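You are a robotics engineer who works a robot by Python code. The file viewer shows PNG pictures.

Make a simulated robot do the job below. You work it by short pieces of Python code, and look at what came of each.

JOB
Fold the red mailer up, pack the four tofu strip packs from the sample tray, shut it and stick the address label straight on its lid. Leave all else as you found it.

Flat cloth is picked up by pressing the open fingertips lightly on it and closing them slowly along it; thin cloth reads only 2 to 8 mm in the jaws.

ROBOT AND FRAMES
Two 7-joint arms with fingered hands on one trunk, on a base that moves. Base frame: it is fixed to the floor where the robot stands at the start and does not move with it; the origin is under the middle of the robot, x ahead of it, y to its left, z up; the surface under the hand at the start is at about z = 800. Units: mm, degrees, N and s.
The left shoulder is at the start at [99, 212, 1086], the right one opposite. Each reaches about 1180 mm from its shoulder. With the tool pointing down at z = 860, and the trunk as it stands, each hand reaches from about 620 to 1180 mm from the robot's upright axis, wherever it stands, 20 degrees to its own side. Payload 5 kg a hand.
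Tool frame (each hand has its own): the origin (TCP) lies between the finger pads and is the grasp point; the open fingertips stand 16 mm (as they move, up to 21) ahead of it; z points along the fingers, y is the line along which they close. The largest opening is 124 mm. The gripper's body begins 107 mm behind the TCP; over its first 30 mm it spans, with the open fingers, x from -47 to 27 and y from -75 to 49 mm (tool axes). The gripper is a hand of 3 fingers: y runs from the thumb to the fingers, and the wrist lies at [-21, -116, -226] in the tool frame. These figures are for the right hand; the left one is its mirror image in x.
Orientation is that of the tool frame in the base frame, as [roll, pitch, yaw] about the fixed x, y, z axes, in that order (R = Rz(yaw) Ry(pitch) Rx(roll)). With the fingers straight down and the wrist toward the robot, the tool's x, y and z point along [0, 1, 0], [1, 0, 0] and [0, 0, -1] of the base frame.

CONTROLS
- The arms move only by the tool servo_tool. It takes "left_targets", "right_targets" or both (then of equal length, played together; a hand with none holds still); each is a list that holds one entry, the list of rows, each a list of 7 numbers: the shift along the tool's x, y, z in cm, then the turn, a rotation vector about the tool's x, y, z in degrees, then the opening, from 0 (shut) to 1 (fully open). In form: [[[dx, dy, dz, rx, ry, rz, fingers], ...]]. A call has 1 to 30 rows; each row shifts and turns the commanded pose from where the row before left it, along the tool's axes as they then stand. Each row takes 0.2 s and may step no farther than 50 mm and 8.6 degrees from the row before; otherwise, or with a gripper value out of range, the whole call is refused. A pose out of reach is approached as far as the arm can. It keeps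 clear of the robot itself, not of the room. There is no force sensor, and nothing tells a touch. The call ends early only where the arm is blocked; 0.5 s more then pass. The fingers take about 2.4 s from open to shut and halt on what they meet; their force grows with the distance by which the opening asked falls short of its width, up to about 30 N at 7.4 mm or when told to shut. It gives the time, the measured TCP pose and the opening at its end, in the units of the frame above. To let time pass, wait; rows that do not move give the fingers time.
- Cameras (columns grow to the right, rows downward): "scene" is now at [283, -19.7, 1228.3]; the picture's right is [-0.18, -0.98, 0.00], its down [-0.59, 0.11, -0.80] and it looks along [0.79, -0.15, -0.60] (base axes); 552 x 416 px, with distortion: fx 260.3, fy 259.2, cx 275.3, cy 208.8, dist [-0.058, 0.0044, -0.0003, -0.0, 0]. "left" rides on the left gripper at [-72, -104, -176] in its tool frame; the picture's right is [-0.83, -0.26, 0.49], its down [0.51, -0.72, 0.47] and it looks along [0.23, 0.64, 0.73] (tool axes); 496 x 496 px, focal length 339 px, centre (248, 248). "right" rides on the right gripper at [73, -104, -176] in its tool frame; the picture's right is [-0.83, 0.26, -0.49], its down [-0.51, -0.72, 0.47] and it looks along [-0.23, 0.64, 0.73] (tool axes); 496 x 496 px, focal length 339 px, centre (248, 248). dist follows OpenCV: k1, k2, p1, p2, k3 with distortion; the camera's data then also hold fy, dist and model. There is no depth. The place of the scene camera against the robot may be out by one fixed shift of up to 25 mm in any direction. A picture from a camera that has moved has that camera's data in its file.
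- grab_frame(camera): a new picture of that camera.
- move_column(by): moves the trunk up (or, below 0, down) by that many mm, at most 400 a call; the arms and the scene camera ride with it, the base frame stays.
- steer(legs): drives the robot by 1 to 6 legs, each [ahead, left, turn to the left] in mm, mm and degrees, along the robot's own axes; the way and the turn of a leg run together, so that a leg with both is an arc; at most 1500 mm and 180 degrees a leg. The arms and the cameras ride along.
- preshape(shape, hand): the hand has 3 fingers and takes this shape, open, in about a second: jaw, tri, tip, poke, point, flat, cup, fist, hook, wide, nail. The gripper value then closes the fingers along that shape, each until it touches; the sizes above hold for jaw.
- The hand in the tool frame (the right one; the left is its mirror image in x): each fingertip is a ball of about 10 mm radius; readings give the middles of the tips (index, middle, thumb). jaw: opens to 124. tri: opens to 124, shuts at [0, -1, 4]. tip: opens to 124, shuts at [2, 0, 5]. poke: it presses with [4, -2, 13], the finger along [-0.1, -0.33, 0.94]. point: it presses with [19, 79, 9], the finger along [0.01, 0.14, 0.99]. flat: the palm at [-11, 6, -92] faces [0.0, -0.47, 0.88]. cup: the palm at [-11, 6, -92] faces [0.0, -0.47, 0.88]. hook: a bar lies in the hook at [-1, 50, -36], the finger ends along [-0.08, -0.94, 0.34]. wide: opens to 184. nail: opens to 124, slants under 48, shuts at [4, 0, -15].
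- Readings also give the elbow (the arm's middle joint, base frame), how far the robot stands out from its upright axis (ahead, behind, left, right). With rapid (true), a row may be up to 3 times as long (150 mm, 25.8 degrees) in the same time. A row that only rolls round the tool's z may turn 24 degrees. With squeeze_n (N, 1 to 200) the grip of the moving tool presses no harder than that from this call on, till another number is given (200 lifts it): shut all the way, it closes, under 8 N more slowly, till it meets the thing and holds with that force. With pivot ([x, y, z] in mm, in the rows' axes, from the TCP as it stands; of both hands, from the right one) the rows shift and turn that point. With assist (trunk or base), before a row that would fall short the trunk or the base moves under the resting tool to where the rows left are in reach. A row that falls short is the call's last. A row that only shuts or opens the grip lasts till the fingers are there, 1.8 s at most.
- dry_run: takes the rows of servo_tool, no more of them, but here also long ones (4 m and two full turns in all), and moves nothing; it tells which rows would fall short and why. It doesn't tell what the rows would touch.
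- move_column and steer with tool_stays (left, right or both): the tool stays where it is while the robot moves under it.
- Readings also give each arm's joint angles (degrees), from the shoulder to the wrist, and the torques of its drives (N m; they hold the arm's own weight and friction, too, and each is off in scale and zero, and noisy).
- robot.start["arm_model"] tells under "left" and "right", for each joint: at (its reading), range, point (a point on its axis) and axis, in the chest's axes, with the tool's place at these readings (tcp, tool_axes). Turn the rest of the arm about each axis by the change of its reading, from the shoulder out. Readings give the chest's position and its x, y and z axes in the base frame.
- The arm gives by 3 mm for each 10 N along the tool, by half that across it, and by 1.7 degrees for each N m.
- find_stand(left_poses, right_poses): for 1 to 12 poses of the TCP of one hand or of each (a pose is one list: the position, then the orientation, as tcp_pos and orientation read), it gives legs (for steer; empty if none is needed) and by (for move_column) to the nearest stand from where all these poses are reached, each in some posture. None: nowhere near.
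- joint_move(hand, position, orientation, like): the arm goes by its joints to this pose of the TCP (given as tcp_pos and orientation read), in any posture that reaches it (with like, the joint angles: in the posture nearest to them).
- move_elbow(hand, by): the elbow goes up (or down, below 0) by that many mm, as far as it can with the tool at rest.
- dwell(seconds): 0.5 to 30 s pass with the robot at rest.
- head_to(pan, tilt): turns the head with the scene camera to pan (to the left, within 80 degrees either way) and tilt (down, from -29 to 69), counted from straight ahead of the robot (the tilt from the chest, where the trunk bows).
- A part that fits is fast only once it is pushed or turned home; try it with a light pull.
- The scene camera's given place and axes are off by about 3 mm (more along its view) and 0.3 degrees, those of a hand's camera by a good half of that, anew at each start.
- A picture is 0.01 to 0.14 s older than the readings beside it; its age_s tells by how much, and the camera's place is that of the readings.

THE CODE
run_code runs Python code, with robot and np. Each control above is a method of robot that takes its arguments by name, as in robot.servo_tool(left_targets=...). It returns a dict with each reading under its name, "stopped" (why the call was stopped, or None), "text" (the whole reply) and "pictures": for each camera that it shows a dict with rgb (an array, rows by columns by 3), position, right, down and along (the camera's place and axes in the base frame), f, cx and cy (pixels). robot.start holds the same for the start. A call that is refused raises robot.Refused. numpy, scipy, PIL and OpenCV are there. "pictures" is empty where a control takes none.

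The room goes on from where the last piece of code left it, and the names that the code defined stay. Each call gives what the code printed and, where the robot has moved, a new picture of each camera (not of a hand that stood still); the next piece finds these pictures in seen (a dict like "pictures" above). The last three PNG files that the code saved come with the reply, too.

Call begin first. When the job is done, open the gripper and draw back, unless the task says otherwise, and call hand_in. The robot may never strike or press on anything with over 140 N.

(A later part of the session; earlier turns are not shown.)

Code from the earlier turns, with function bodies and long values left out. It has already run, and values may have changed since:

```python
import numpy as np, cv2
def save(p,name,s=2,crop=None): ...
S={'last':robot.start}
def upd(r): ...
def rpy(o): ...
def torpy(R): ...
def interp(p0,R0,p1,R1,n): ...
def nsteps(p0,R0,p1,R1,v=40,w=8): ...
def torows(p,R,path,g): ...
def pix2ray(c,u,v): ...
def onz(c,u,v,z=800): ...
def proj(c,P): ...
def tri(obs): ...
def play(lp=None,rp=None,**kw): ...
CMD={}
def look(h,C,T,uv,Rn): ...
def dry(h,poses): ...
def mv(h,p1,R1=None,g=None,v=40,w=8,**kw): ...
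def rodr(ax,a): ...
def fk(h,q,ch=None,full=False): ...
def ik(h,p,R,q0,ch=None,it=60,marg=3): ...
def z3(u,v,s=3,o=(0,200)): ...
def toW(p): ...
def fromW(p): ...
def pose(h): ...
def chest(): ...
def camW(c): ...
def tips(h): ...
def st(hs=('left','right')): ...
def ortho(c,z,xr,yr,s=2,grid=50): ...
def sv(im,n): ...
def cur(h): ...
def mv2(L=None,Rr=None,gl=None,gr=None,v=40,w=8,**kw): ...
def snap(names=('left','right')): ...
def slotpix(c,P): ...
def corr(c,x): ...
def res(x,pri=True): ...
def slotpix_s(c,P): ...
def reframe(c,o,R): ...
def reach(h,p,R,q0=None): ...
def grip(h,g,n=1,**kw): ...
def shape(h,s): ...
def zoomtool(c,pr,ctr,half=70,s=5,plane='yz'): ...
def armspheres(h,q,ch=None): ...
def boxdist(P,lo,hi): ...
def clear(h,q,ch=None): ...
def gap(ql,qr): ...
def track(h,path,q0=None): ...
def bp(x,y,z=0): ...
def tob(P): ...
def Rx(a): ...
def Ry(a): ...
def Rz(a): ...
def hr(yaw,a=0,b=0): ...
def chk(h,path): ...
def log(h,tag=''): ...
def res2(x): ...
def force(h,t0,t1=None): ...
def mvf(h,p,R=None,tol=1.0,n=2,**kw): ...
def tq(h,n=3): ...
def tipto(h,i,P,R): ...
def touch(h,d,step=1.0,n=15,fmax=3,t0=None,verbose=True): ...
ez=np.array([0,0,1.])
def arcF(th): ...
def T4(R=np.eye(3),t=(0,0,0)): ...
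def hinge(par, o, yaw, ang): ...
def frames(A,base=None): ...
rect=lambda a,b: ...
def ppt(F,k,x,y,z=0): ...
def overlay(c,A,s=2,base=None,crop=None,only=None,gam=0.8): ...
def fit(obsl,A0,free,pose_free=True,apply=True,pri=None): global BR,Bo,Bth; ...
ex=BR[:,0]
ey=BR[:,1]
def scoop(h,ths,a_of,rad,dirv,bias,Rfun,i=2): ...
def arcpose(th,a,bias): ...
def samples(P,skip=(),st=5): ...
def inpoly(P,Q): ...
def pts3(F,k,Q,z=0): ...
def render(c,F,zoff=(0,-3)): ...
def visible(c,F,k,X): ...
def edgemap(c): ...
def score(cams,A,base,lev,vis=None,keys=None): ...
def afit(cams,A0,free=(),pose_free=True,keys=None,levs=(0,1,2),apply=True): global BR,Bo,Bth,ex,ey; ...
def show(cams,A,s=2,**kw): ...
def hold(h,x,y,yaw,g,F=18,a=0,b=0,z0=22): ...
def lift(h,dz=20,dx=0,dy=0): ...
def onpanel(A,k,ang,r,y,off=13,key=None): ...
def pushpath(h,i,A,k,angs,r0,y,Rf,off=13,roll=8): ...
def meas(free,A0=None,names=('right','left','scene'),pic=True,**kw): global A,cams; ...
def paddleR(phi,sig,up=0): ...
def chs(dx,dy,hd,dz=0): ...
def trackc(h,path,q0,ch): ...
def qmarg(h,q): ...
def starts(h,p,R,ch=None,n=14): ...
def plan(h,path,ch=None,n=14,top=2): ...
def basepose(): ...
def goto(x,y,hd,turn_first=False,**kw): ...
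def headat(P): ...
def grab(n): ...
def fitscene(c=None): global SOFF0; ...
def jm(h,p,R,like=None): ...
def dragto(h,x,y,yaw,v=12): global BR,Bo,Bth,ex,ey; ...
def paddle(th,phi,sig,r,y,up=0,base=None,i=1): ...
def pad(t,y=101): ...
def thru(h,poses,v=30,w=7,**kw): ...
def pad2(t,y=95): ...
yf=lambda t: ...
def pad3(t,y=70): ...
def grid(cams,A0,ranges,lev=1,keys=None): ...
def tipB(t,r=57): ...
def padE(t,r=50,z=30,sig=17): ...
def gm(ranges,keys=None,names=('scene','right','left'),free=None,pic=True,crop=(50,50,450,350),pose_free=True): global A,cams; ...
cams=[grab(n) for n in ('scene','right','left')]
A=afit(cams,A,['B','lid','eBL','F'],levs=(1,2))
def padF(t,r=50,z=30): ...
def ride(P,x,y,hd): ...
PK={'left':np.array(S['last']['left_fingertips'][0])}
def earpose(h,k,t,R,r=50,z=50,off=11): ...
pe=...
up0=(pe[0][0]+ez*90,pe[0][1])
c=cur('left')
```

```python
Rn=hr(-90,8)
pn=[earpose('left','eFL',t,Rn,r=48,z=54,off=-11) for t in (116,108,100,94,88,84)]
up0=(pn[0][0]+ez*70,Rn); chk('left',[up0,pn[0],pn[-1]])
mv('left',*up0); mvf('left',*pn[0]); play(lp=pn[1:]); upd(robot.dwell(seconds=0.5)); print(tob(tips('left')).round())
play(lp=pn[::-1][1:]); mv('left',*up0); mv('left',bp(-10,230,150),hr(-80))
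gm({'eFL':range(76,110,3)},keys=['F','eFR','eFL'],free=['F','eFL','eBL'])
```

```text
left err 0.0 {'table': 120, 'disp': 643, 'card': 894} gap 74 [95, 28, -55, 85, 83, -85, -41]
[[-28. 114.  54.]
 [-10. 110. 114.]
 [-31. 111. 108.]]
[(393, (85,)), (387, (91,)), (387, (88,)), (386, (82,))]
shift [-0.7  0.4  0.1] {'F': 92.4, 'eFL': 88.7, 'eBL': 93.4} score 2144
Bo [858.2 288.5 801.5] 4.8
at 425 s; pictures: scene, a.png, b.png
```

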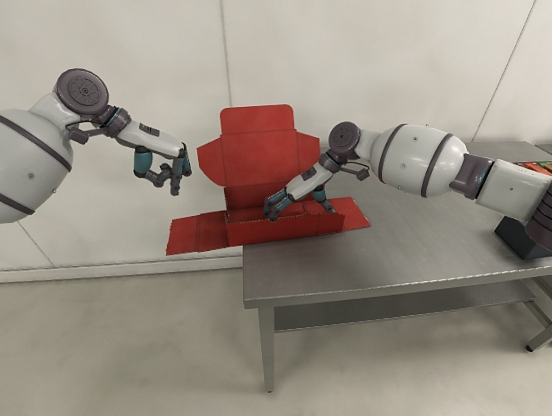

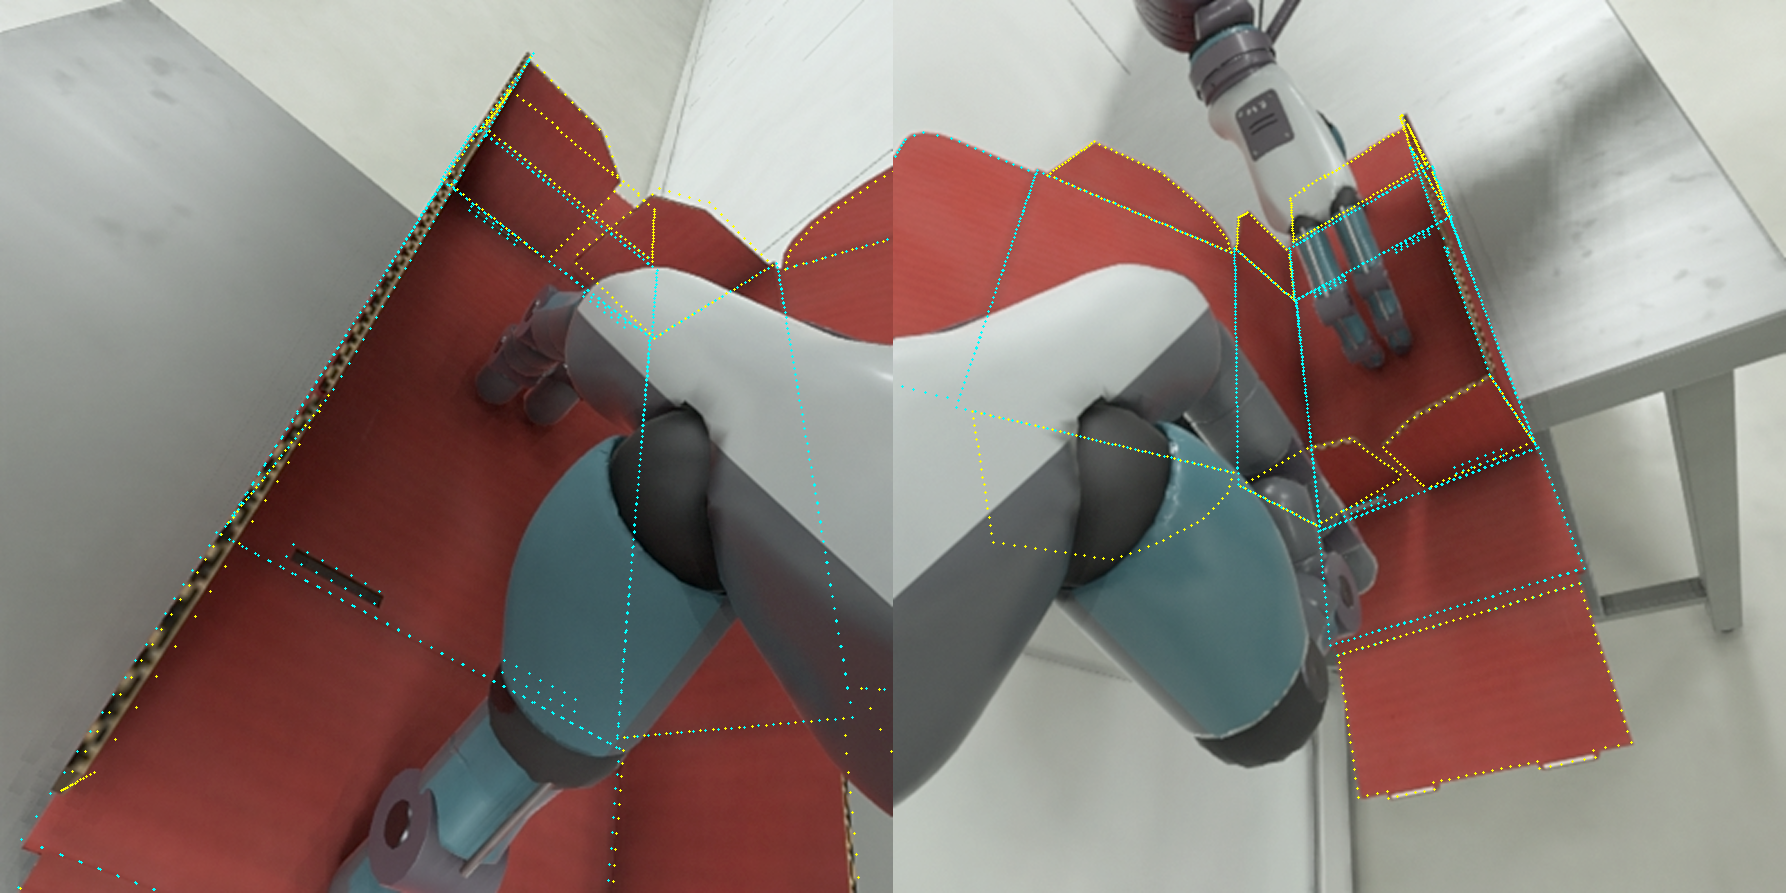

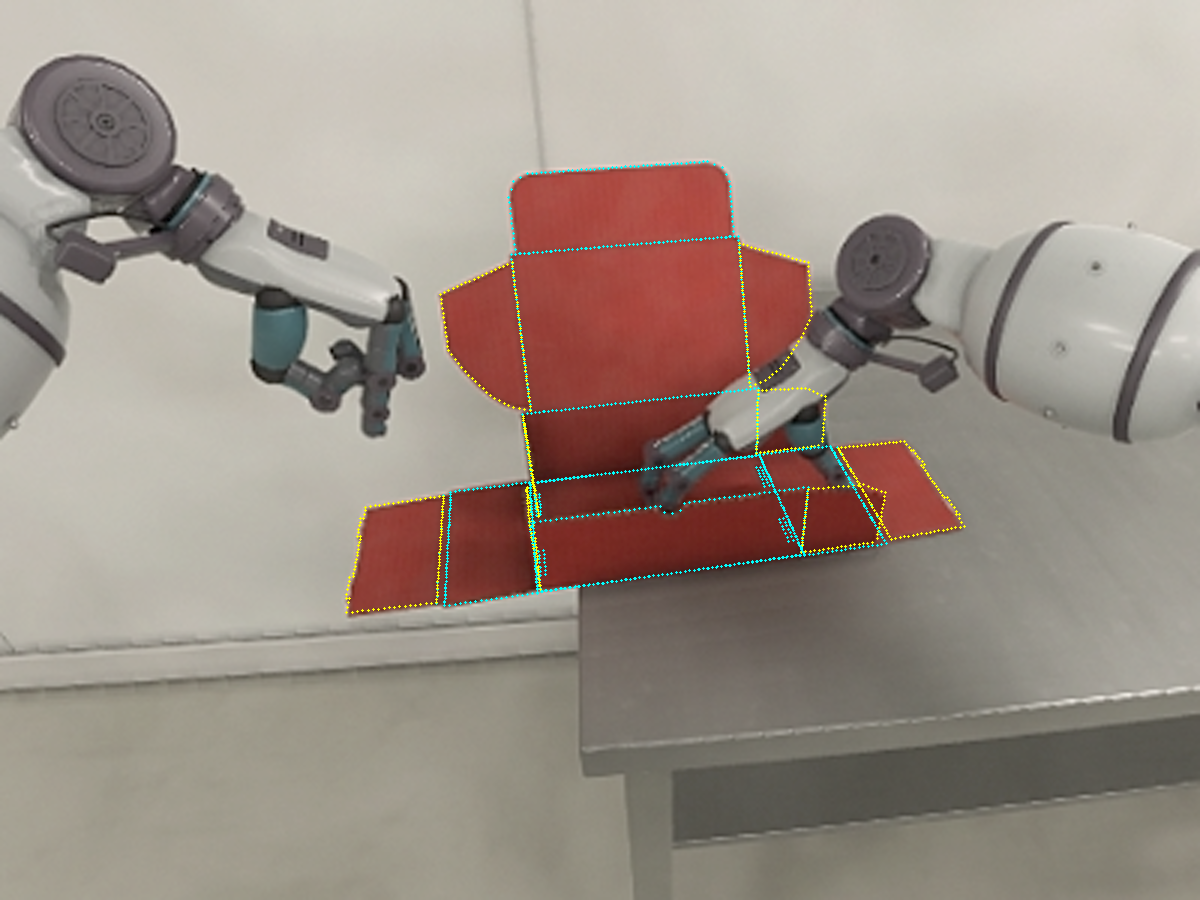

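```python
A.update(F=91,eFL=88,eBL=92)
lift('right',60); mv('right',bp(-20,-230,150),hr(70)); shape('right','poke')
shape('left','jaw'); grip('left',1.0)
mv('left',bp(0,30,150),hr(-90)); meas([],pic=False); mv('left',bp(0,30,40),hr(-90)); hold('left',0,30,-90,1.0,F=16,z0=22)
PK['right']=np.array(S['last']['right_fingertips'][0]); print(PK)
meas([])
pe=[earpose('right','eFR',t,hr(np.interp(t,[0,135],[25,95]),-20),r=np.interp(t,[0,135],[55,48])) for t in list(range(-22,137,6))+[137]]
up0=(pe[0][0]+ez*90,pe[0][1]); chk('right',[up0]+pe[::5]+[pe[-1]])
```

```text
shift [ 0.   0.7 -0.1] {} score 2329
Bo [858.2 289.2 801.5] 4.7
hold left True [ 0.6  0.9 16.2] [[-9.0, -42.0, 12.0], [15.0, -42.0, 12.0], [-1.0, 102.0, 10.0]]
{'left': array([-4.9,  1.5,  4.2]), 'right': array([5. , 0.9, 4.1])}
shift [ 0.6 -0.4 -0.7] {} score 2058
Bo [858.8 288.8 801.5] 4.0
right err 0.2 {'table': 79, 'disp': 160, 'card': 372} gap 59 [106, 47, -81, 79, 136, -66, -80]
at 439 s; pictures: scene, right, left, a.png
```

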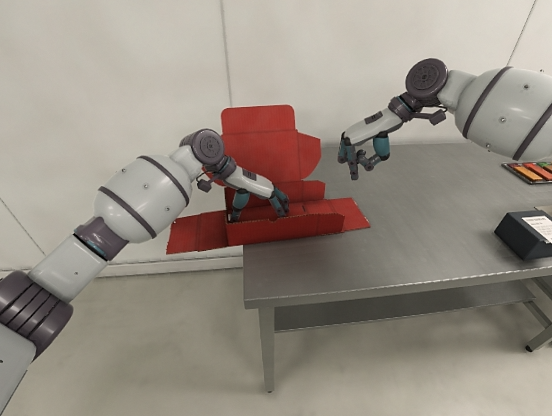

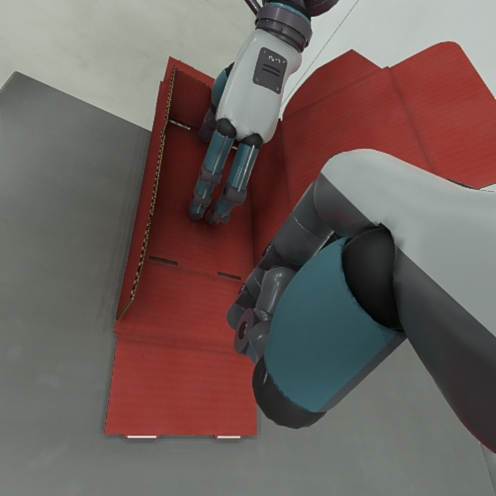

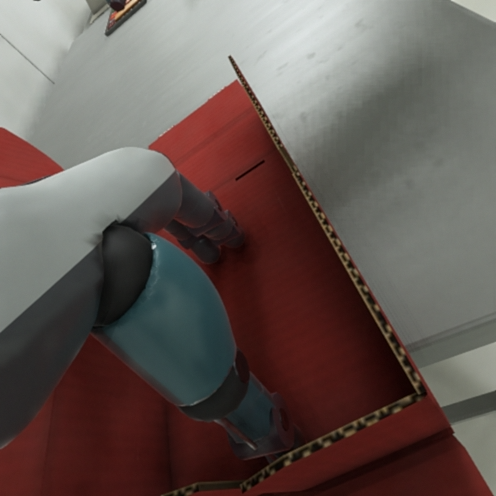

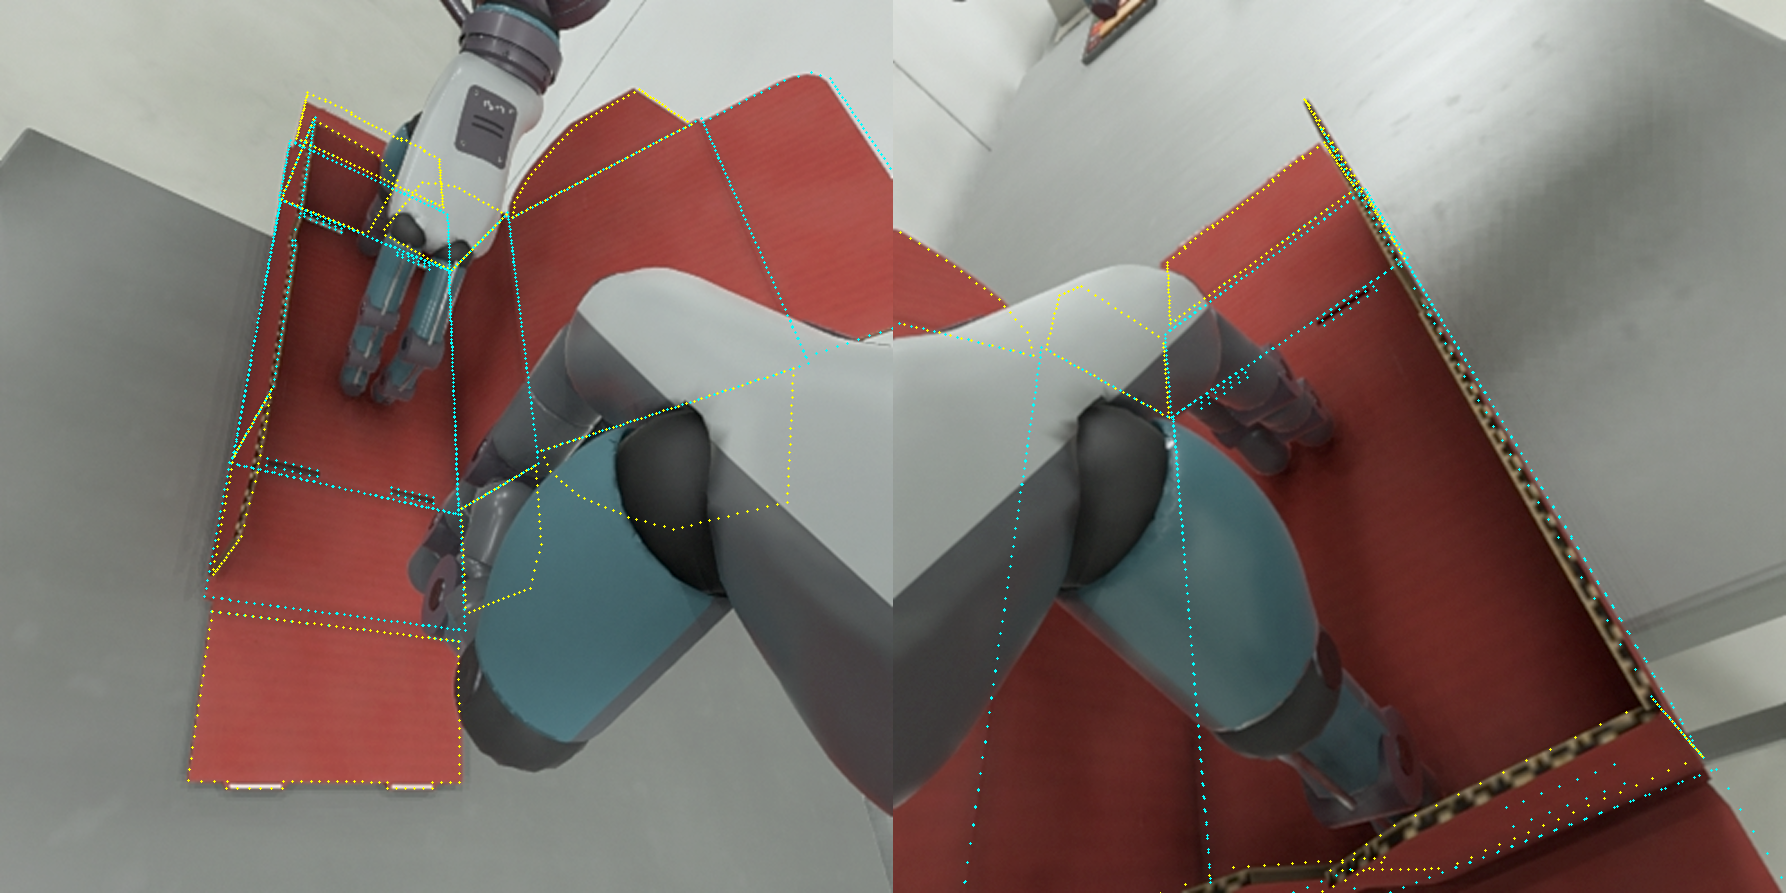

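```python
mv('right',*up0); mvf('right',*pe[0]); play(rp=pe[1:]); upd(robot.dwell(seconds=0.7)); print(tob(tips('right')).round())
gm({'F':range(80,94,2),'eFR':range(115,145,3)},keys=['F','eFR'],pic=False)
play(rp=pe[::-1][1:12]); c=cur('right'); mv('right',c[0]-ey*30+ez*10); mv('right',bp(-10,-230,150),hr(80))
A.update(F=90,eFR=90); gm({'eFR':range(70,110,3)},keys=['F','eFR'],free=['F','eFR','B','lid'])
pb=[earpose('right','eBR',t,hr(90,np.interp(t,[0,60,135],[-45,-35,-22])),r=np.interp(t,[0,135],[60,48]),z=46) for t in list(range(-22,137,6))+[137]]
outb=(pb[0][0]-ey*50,pb[0][1]); upb=(outb[0]+ez*70-ex*50,pb[0][1])
chk('right',[upb,outb]+pb[::5]+[pb[-1]]); print(dry('right',[upb,outb]+pb[::5]))
```

```text
[[ -34.  -91.   49.]
 [ -15. -112.  103.]
 [ -36. -113.   98.]]
[(344, (88, 136)), (342, (90, 139)), (341, (90, 136)), (340, (88, 139))]
shift [ 1.4  0.  -0.8] {'F': 88.0, 'eFR': 136.0} score 1654
Bo [860.2 288.8 801.5] 3.2
[(342, (97,)), (341, (100,)), (338, (94,)), (335, (103,))]
shift [1.  0.4 0.8] {'F': 89.0, 'eFR': 100.4, 'B': 85.3, 'lid': -24.4} score 2018
Bo [861.2 289.2 801.5] 4.0
right err 32.8 {'table': 43, 'disp': 132, 'card': 332} gap 66 [104, 40, -75, 64, 135, -69, -81]
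right hand would fall short: row 2, 3 (row 2: the arm is stretched; short by 48.0 mm and 0.0 degrees; another posture of the arm reaches the last pose; with assist the robot looks for a place from which the rows are in reach)
right fingertips at the last pose, as now bent (base frame): [[1002.0, 278.0, 849.0], [1014.0, 247.0, 902.0], [993.0, 253.0, 897.0]]
at 462 s; pictures: scene, right, left, a.png, b.png
```

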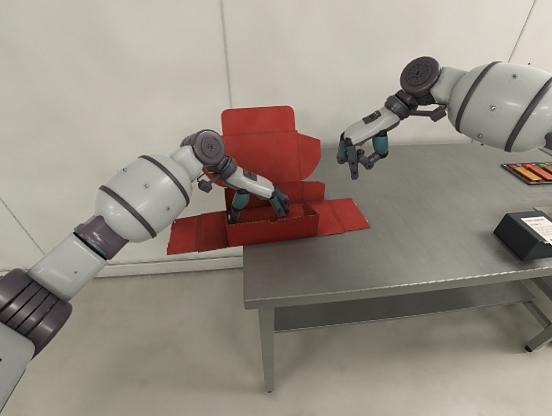

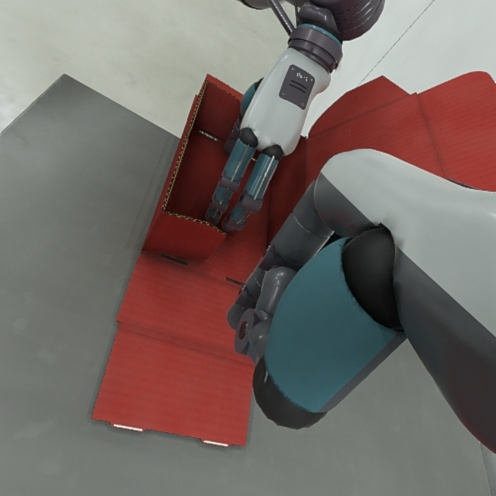

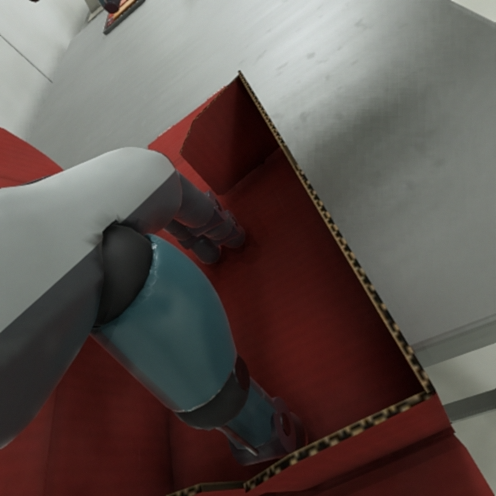

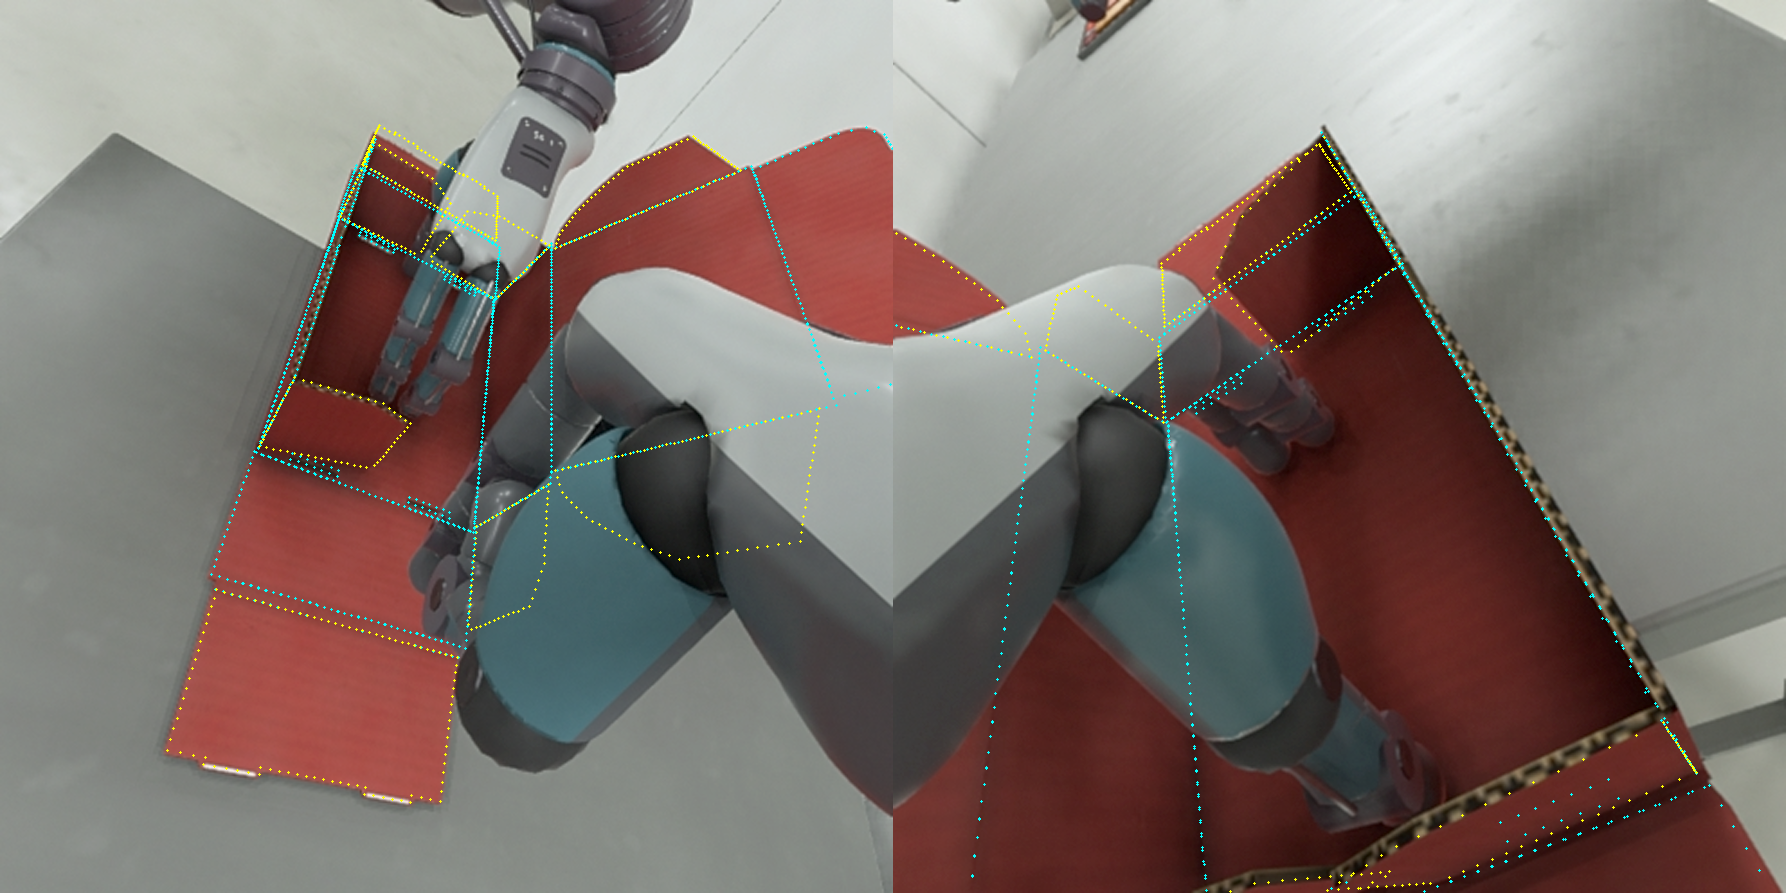

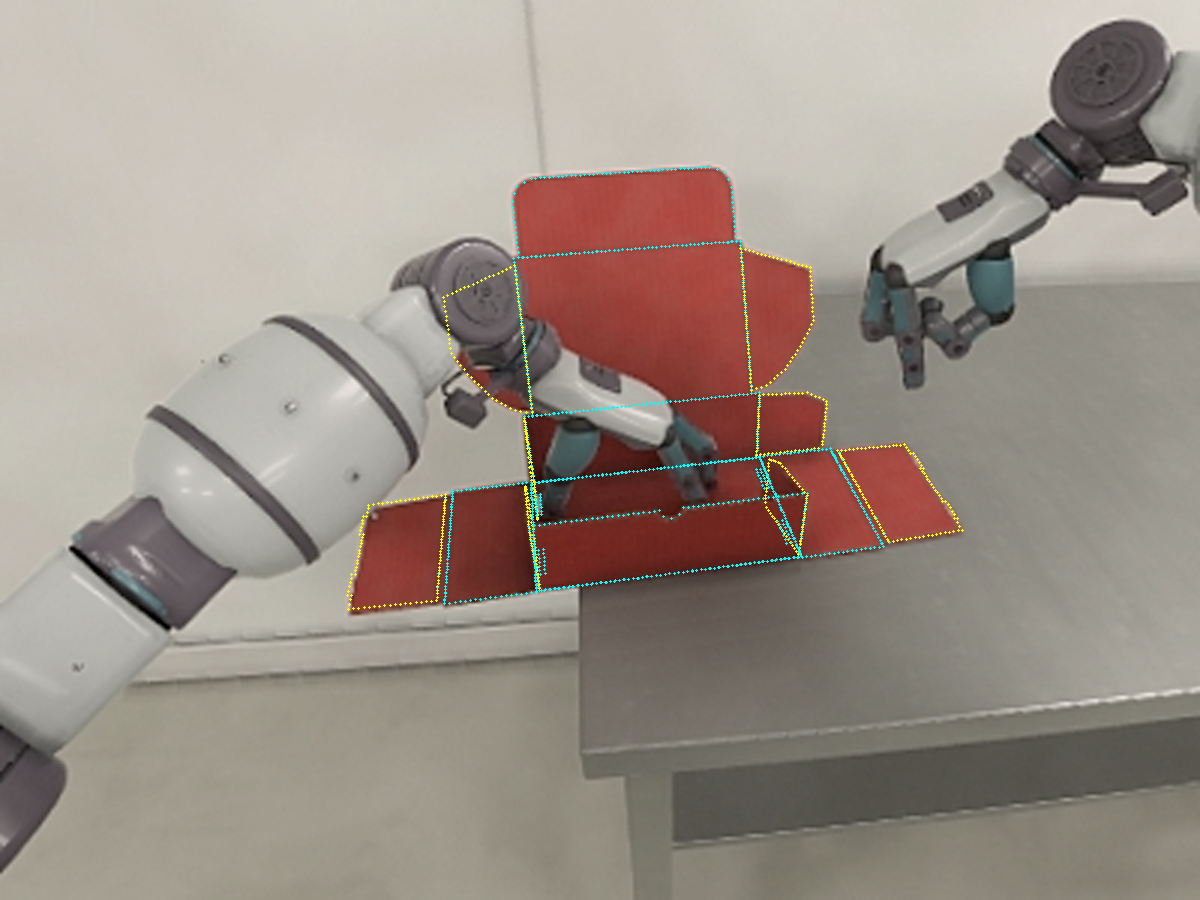

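```python
Rn=hr(90,8)
pn=[earpose('right','eFR',t,Rn,r=48,z=54,off=-11) for t in (114,108,100,94,88,85)]
up0=(pn[0][0]+ez*70,Rn); chk('right',[up0,pn[0],pn[-1]])
mv('right',*up0); mvf('right',*pn[0]); play(rp=pn[1:]); upd(robot.dwell(seconds=0.5))
play(rp=pn[::-1][1:]); mv('right',*up0); mv('right',bp(-80,-260,150),hr(80))
gm({'eFR':range(76,110,3)},keys=['F','eFR'],free=['F','eFR'],pic=False)
lift('left',15)
r=upd(robot.steer(legs=[[85,0,0]],tool_stays='left')); CMD.clear(); print(r['stopped'],basepose()); headat(bp(0,0,30))
meas([],names=('left','right'),pic=False); fitscene()
hold('left',0,30,-90,1.0,F=16,z0=22)
pb=[earpose('right','eBR',t,hr(np.interp(t,[0,60],[80,90]),np.interp(t,[0,60,135],[-45,-35,-22])),r=np.interp(t,[0,135],[60,48]),z=46) for t in list(range(-20,137,6))]
outb=(pb[0][0]-ey*45,pb[0][1]); upb=(outb[0]+ez*70-ex*50,pb[0][1])
chk('right',[upb,outb]+pb[::5]+[pb[-1]]); print(dry('right',[upb,outb]+pb[::5]))
```

```text
right err 0.0 {'table': 112, 'disp': 227, 'card': 409} gap 16 [117, 45, -90, 85, 111, -68, -56]
[(290, (94,)), (289, (97,)), (287, (91,)), (286, (100,))]
shift [-2.4 -0.4  0.3] {'F': 92.0, 'eFR': 92.0} score 1795
Bo [858.8 288.8 801.5] 4.3
None (np.float64(137.97689758070783), np.float64(316.9614262556295), 3.700000000000001)
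shift [ 3.4  0.  -0.4] {} score 1004
Bo [862.2 288.8 801.5] 3.9
scene offset W [-6.6 17.5 -3.1]
hold left True [ 2.6  0.7 18. ] [[-8.0, -42.0, 12.0], [15.0, -43.0, 12.0], [-0.0, 102.0, 11.0]]
right err 0.2 {'table': 39, 'disp': 74, 'card': 287} gap 67 [106, 51, -82, 84, 138, -60, -78]
every row is in reach
right fingertips at the last pose, as now bent (base frame): [[1001.0, 279.0, 852.0], [1013.0, 249.0, 905.0], [991.0, 255.0, 900.0]]
at 489 s; pictures: scene, right, left
```

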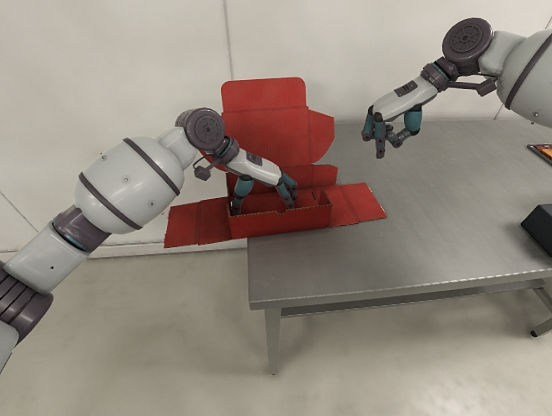

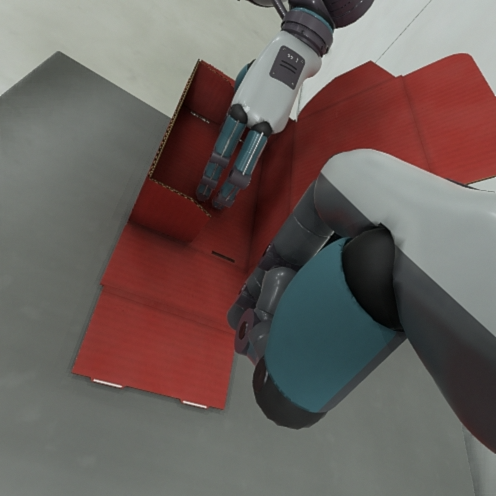

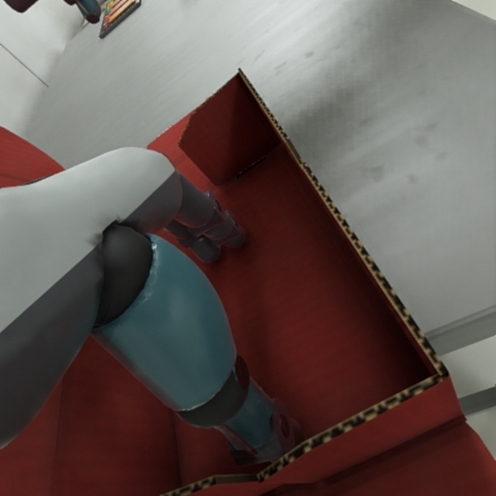

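```python
def clr(): print({h:clear(h,S['last'][h+'_joint angles']) for h in ('left','right')})
A.update(F=91,B=83,lid=-22)
mv('right',*upb); clr(); mv('right',*outb); clr(); mvf('right',*pb[0],v=15)
play(rp=pb[1:]); upd(robot.dwell(seconds=0.7)); print(tob(tips('right')).round())
gm({'eBR':range(115,145,3)},keys=['eBR'],pic=False)
play(rp=pb[::-1][1:12]); c=cur('right'); mv('right',c[0]-ey*35+ez*10); mv('right',bp(-50,-240,150),hr(95))
A.update(eBR=90); gm({'eBR':range(70,110,3)},keys=['eBR'],free=['eBR','eFR','B','lid'],crop=(100,50,500,350))
```

```text
{'left': {'table': 61, 'disp': 606, 'card': 855}, 'right': {'table': 108, 'disp': 80, 'card': 289}}
{'left': {'table': 61, 'disp': 606, 'card': 855}, 'right': {'table': 38, 'disp': 74, 'card': 327}}
[[  38.  -89.   50.]
 [  55. -116.  102.]
 [  35. -115.   97.]]
[(53, (142,)), (50, (139,)), (48, (133,)), (48, (136,))]
shift [-1.7 -0.6  0.3] {'eBR': 147.4} score 1749
Bo [860.5 288.2 801.5] 4.1
[(52, (109,)), (51, (106,)), (49, (103,)), (48, (97,))]
shift [-1.  -1.  -0.1] {'eBR': 119.0, 'eFR': 90.0, 'B': 83.3, 'lid': -23.6} score 1853
Bo [859.5 287.2 801.5] 4.0
at 512 s; pictures: scene, right, a.png, b.png
```

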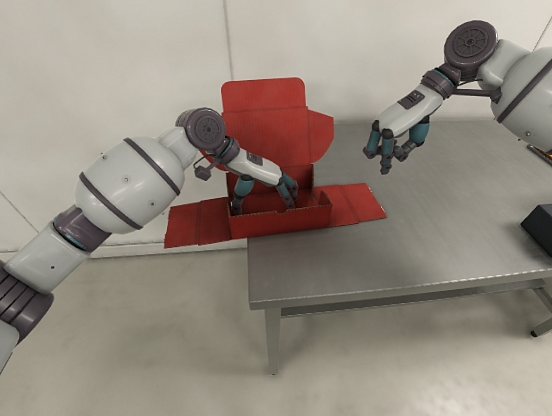

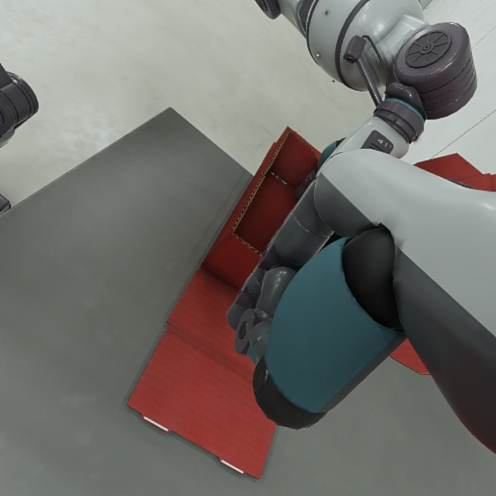

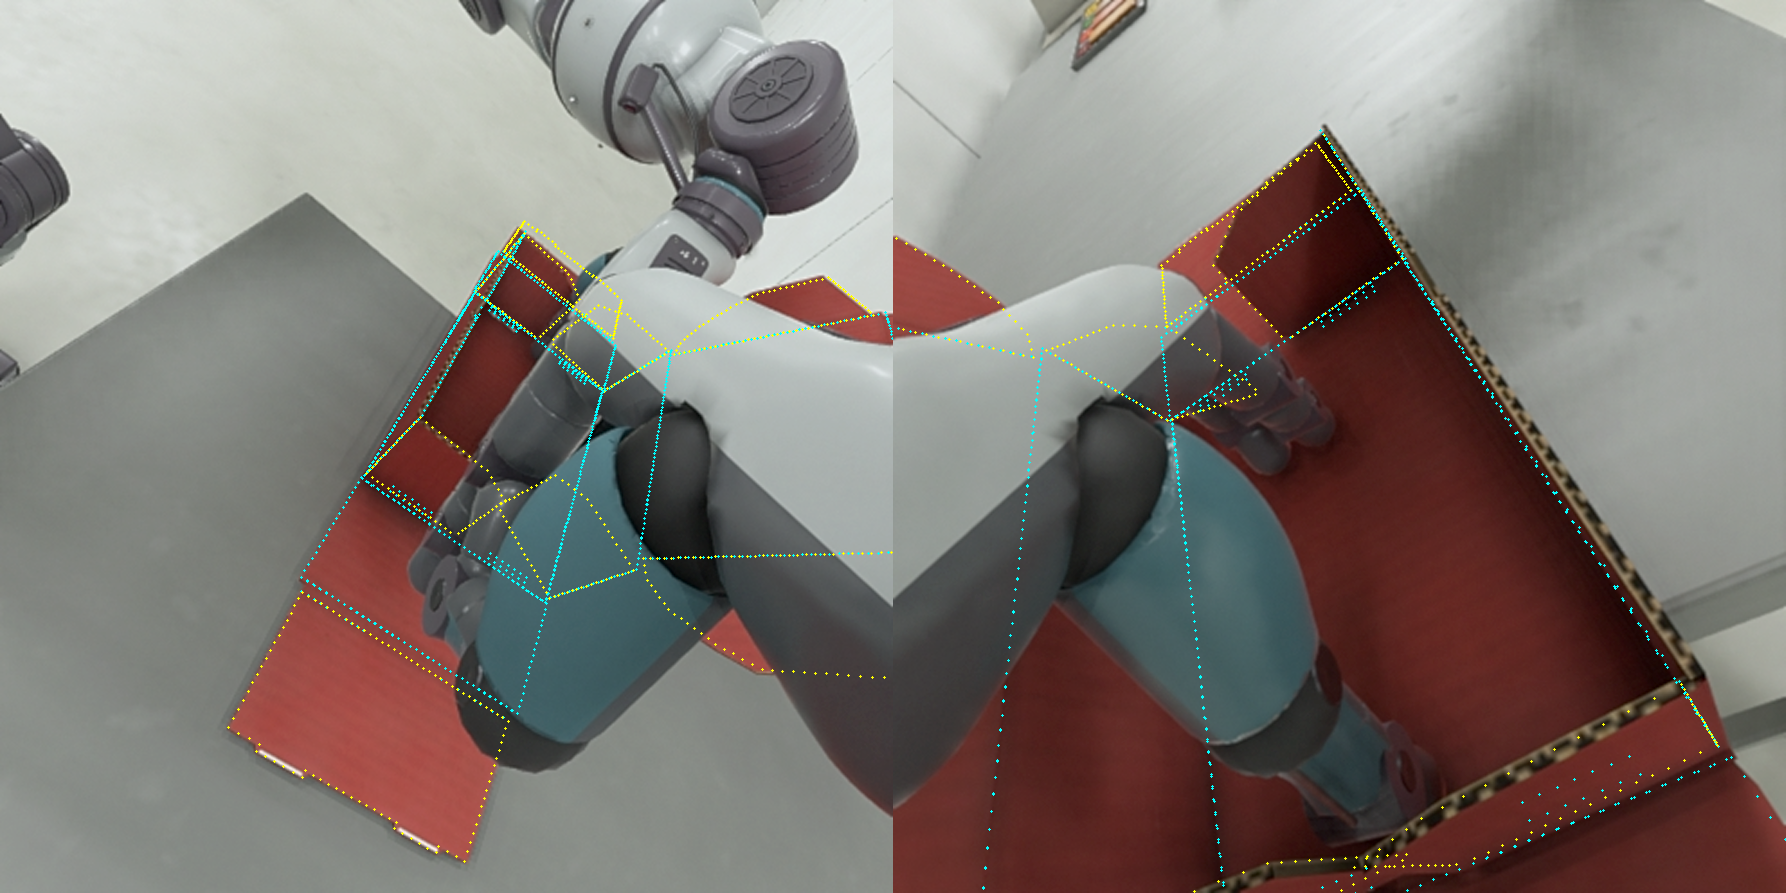

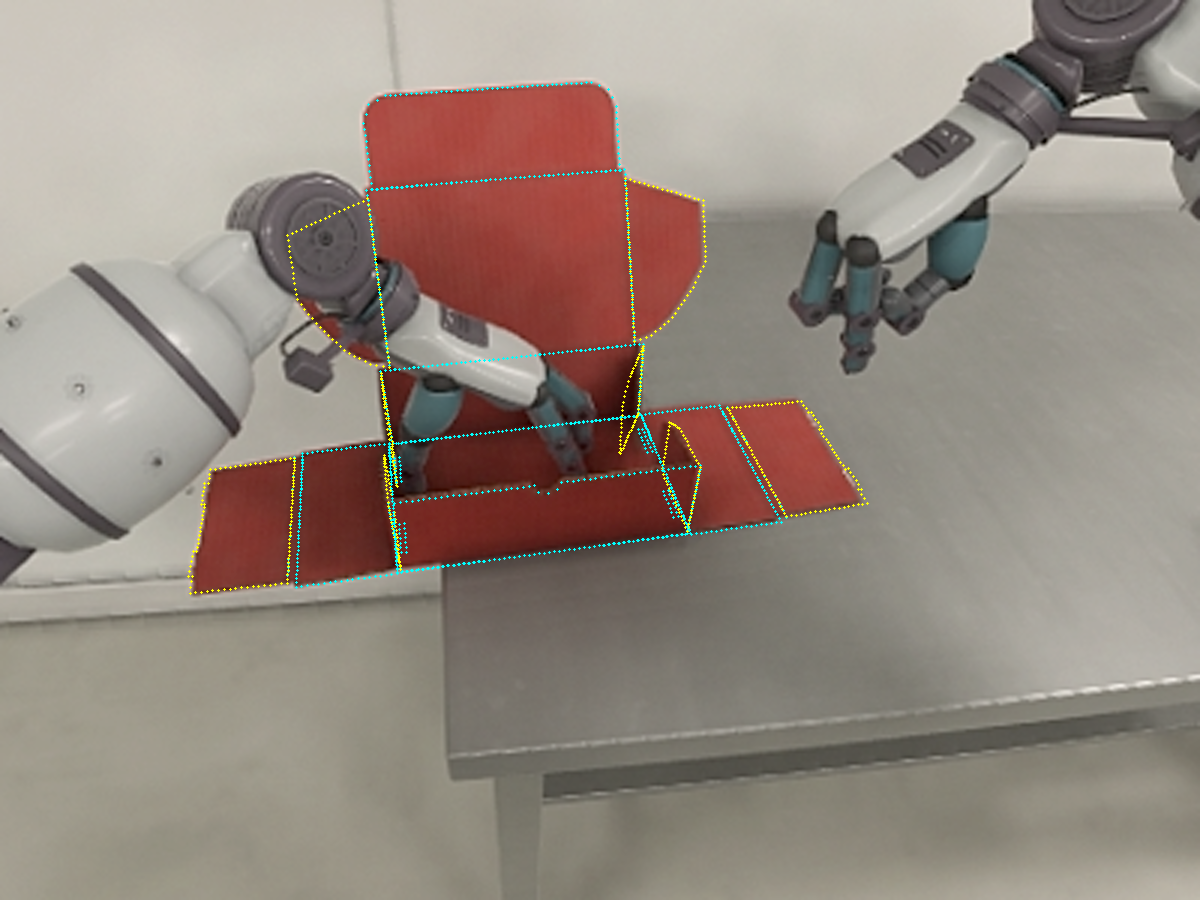

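```python
VRe=look('right',bp(0,-300,330),bp(30,-117,40),(130,330),hr(70)); print(tob(VRe[0]).round(),torpy(VRe[1]).round()); chk('right',[VRe])
mv('right',*VRe)
A.update(eBR=95); gm({'eBR':range(76,122,3)},keys=['eBR'],names=('right',),free=['eBR','eFR','B','lid'],pic=False)
sv(overlay(cams[0],A,4,crop=(0,180,300,460)),'a.png')
```

```text
[  86. -180.  171.] [168.  -8. 169.]
right err 0.0 {'table': 200, 'disp': 144, 'card': 344} gap 206 [103, 50, -58, 79, 116, -77, -48]
[(40, (106,)), (40, (103,)), (38, (109,)), (36, (100,))]
shift [-0.3  0.   0.3] {'eBR': 104.0, 'eFR': 90.7, 'B': 83.6, 'lid': -24.0} score 746
Bo [859.2 287.2 801.5] 4.3
at 516 s; pictures: scene, right, a.png
```

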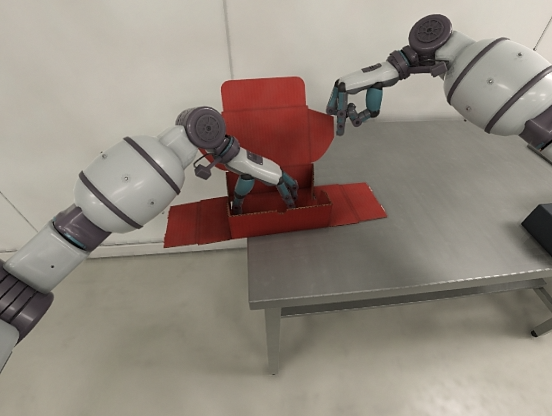

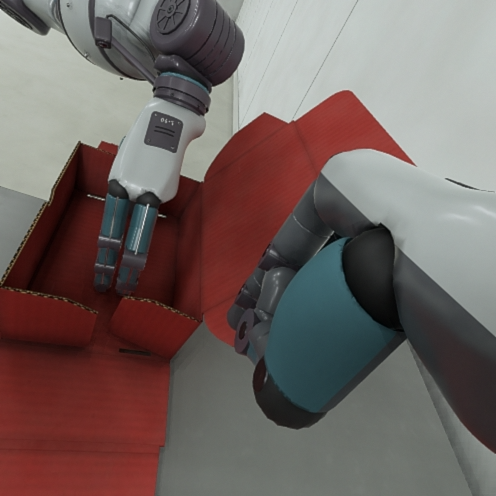

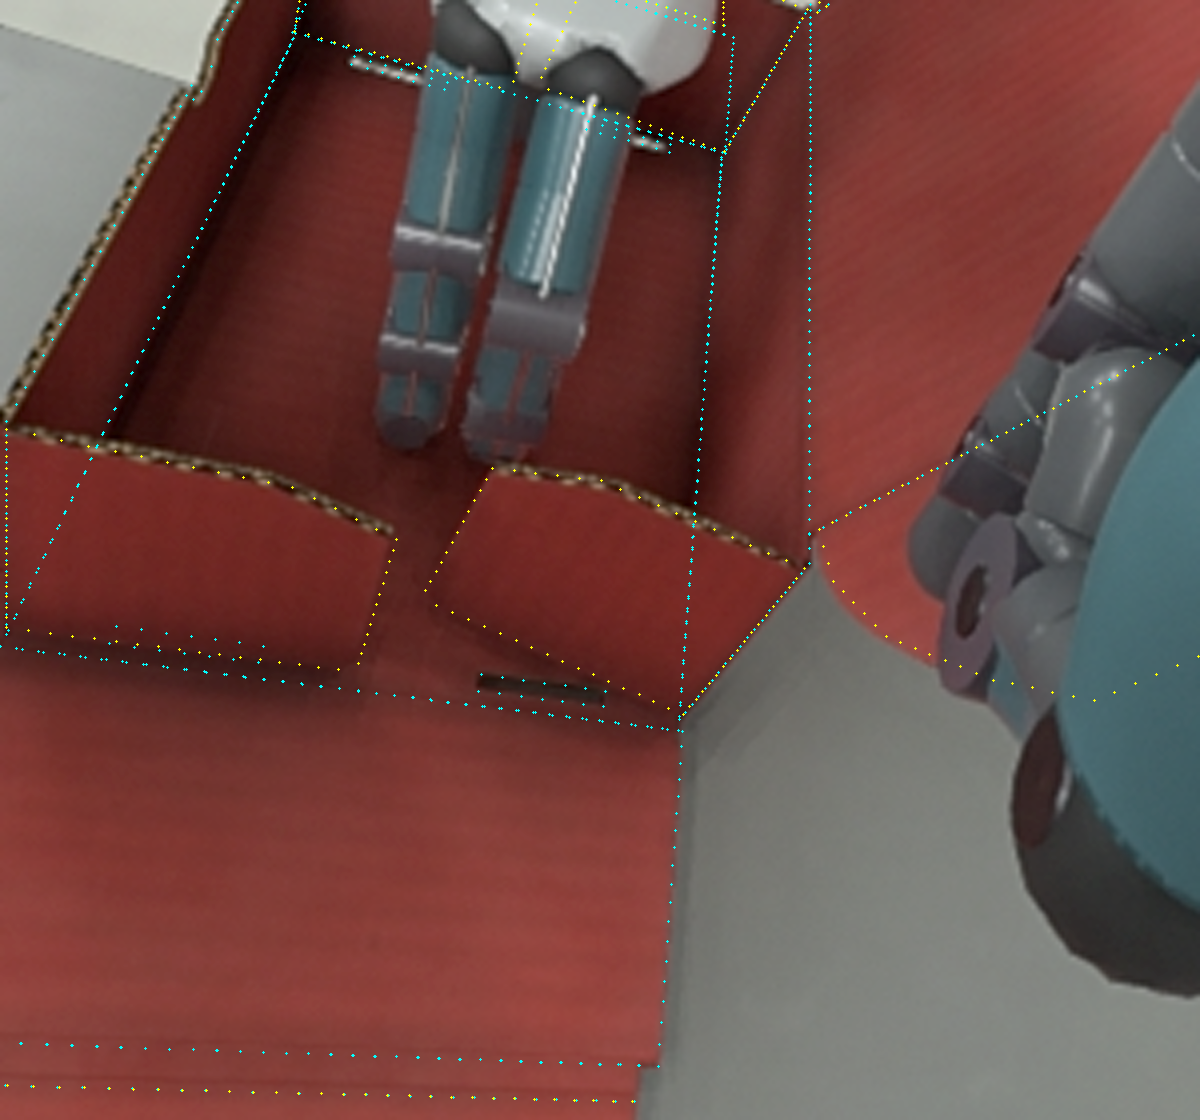

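```python
Rn=hr(90,8)
def nudgeBR(tend):
    pn=[earpose('right','eBR',t,Rn,r=52,z=52,off=-11) for t in np.linspace(118,tend,7)]
    up0=(pn[0][0]+ez*75-ex*10,Rn); chk('right',[up0,pn[0],pn[-1]])
    mv('right',bp(20,-150,170),Rn); mv('right',*up0); mvf('right',*pn[0]); play(rp=pn[1:]); upd(robot.dwell(seconds=0.5)); print(tob(tips('right')).round())
    play(rp=pn[::-1][1:]); mv('right',*up0); mv('right',bp(30,-170,171),Rn); mv('right',*VRe)
    gm({'eBR':range(76,122,3)},keys=['eBR'],names=('right',),free=['eBR','eFR','B','lid'],pic=False)
    sv(overlay(cams[0],A,3,crop=(0,180,300,460)),'a.png')
nudgeBR(78)
```

```text
right err 0.0 {'table': 114, 'disp': 154, 'card': 369} gap 16 [104, 47, -69, 91, 99, -78, -51]
[[  28. -118.   59.]
 [  45. -115.  118.]
 [  26. -117.  114.]]
[(38, (91,)), (36, (88,)), (35, (94,)), (32, (97,))]
shift [ 0.4 -0.1  0.1] {'eBR': 91.1, 'eFR': 91.5, 'B': 86.6, 'lid': -24.6} score 740
Bo [859.6 287.1 801.5] 4.4
at 532 s; pictures: scene, a.png
```

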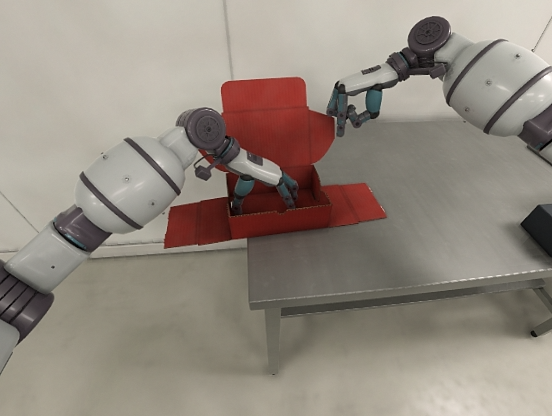

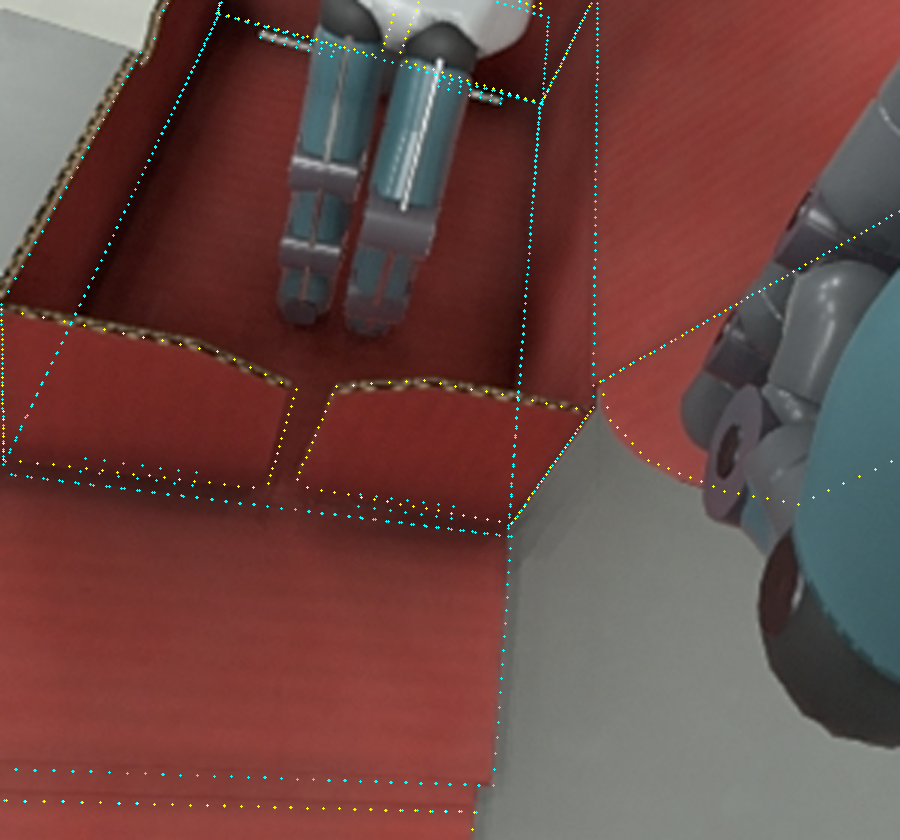

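```python
A.update(eBR=91,eFR=91,B=85,lid=-23)
mv('right',bp(-20,-260,190),hr(80)); lift('left',100); mv('left',bp(-10,260,170),hr(-90))
shape('right','wide'); grip('right',0.9)
mv('right',bp(-5,-108,130),hr(90)); meas([],pic=False); mv('right',bp(-5,-108,30),hr(90)); hold('right',-5,-108,90,0.9,F=20,z0=10)
shape('left','nail'); grip('left',0.55); upd(robot.dwell(seconds=0.5)); TH=np.array(S['last']['left_fingertips'][2]); print(TH)
meas(['eFL','eBL','F','B'])
def sideA(n,th,ps): return {**A,n:th,'s'+n:ps/2,'i'+n:ps/2}
def ph1(h,th,ps,s=55,a=-45,x=0):
    n='L' if h=='left' else 'R'; R=hr(-90 if h=='left' else 90,a)
    return ppt(frames(sideA(n,th,ps)),'i'+n,s,x,-12)-R@TH,R
P1=[ph1('left',t,0.28*max(t,0),s=np.interp(t,[0,90],[58,52])) for t in range(-10,91,5)]+[ph1('left',90,ps,s=52) for ps in range(32,97,8)]
o1=(P1[0][0]+ey*55,P1[0][1]); o2=(o1[0]+ez*120+ey*60,P1[0][1])
chk('left',[o2,(o1[0]+ey*60,o1[1]),o1]+P1[::4]+[P1[-1]]); print(dry('left',[o2,o1]+P1[::4]).split('\n')[0]); print([tob(p+R@TH).round().tolist() for p,R in [o2,o1]+P1[::4]])
```

```text
shift [0.3 0.4 0. ] {} score 2159
Bo [859.8 287.4 801.5] 4.4
hold right True [-0.7 -3.4 20.4] [[-15.0, -21.0, 10.0], [8.0, -15.0, 12.0], [-8.0, -202.0, 11.0]]
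[  0.7 -44.5   0.7]
shift [3.4 0.  0.7] {'eFL': 87.9, 'eBL': 92.0, 'F': 91.0, 'B': 87.3} score 1952
Bo [863.2 287.4 801.5] 5.1
left err 0.1 {'table': 120, 'disp': 691, 'card': 931} gap 151 [74, 31, -38, 96, 114, -57, -59]
every row is in reach
[[0.0, 375.0, 83.0], [0.0, 315.0, -37.0], [0.0, 260.0, -37.0], [0.0, 264.0, 16.0], [-0.0, 246.0, 69.0], [0.0, 210.0, 110.0], [-0.0, 161.0, 135.0], [0.0, 108.0, 138.0], [-0.0, 81.0, 124.0], [-0.0, 64.0, 98.0]]
at 555 s; pictures: scene, right, left, a.png
```

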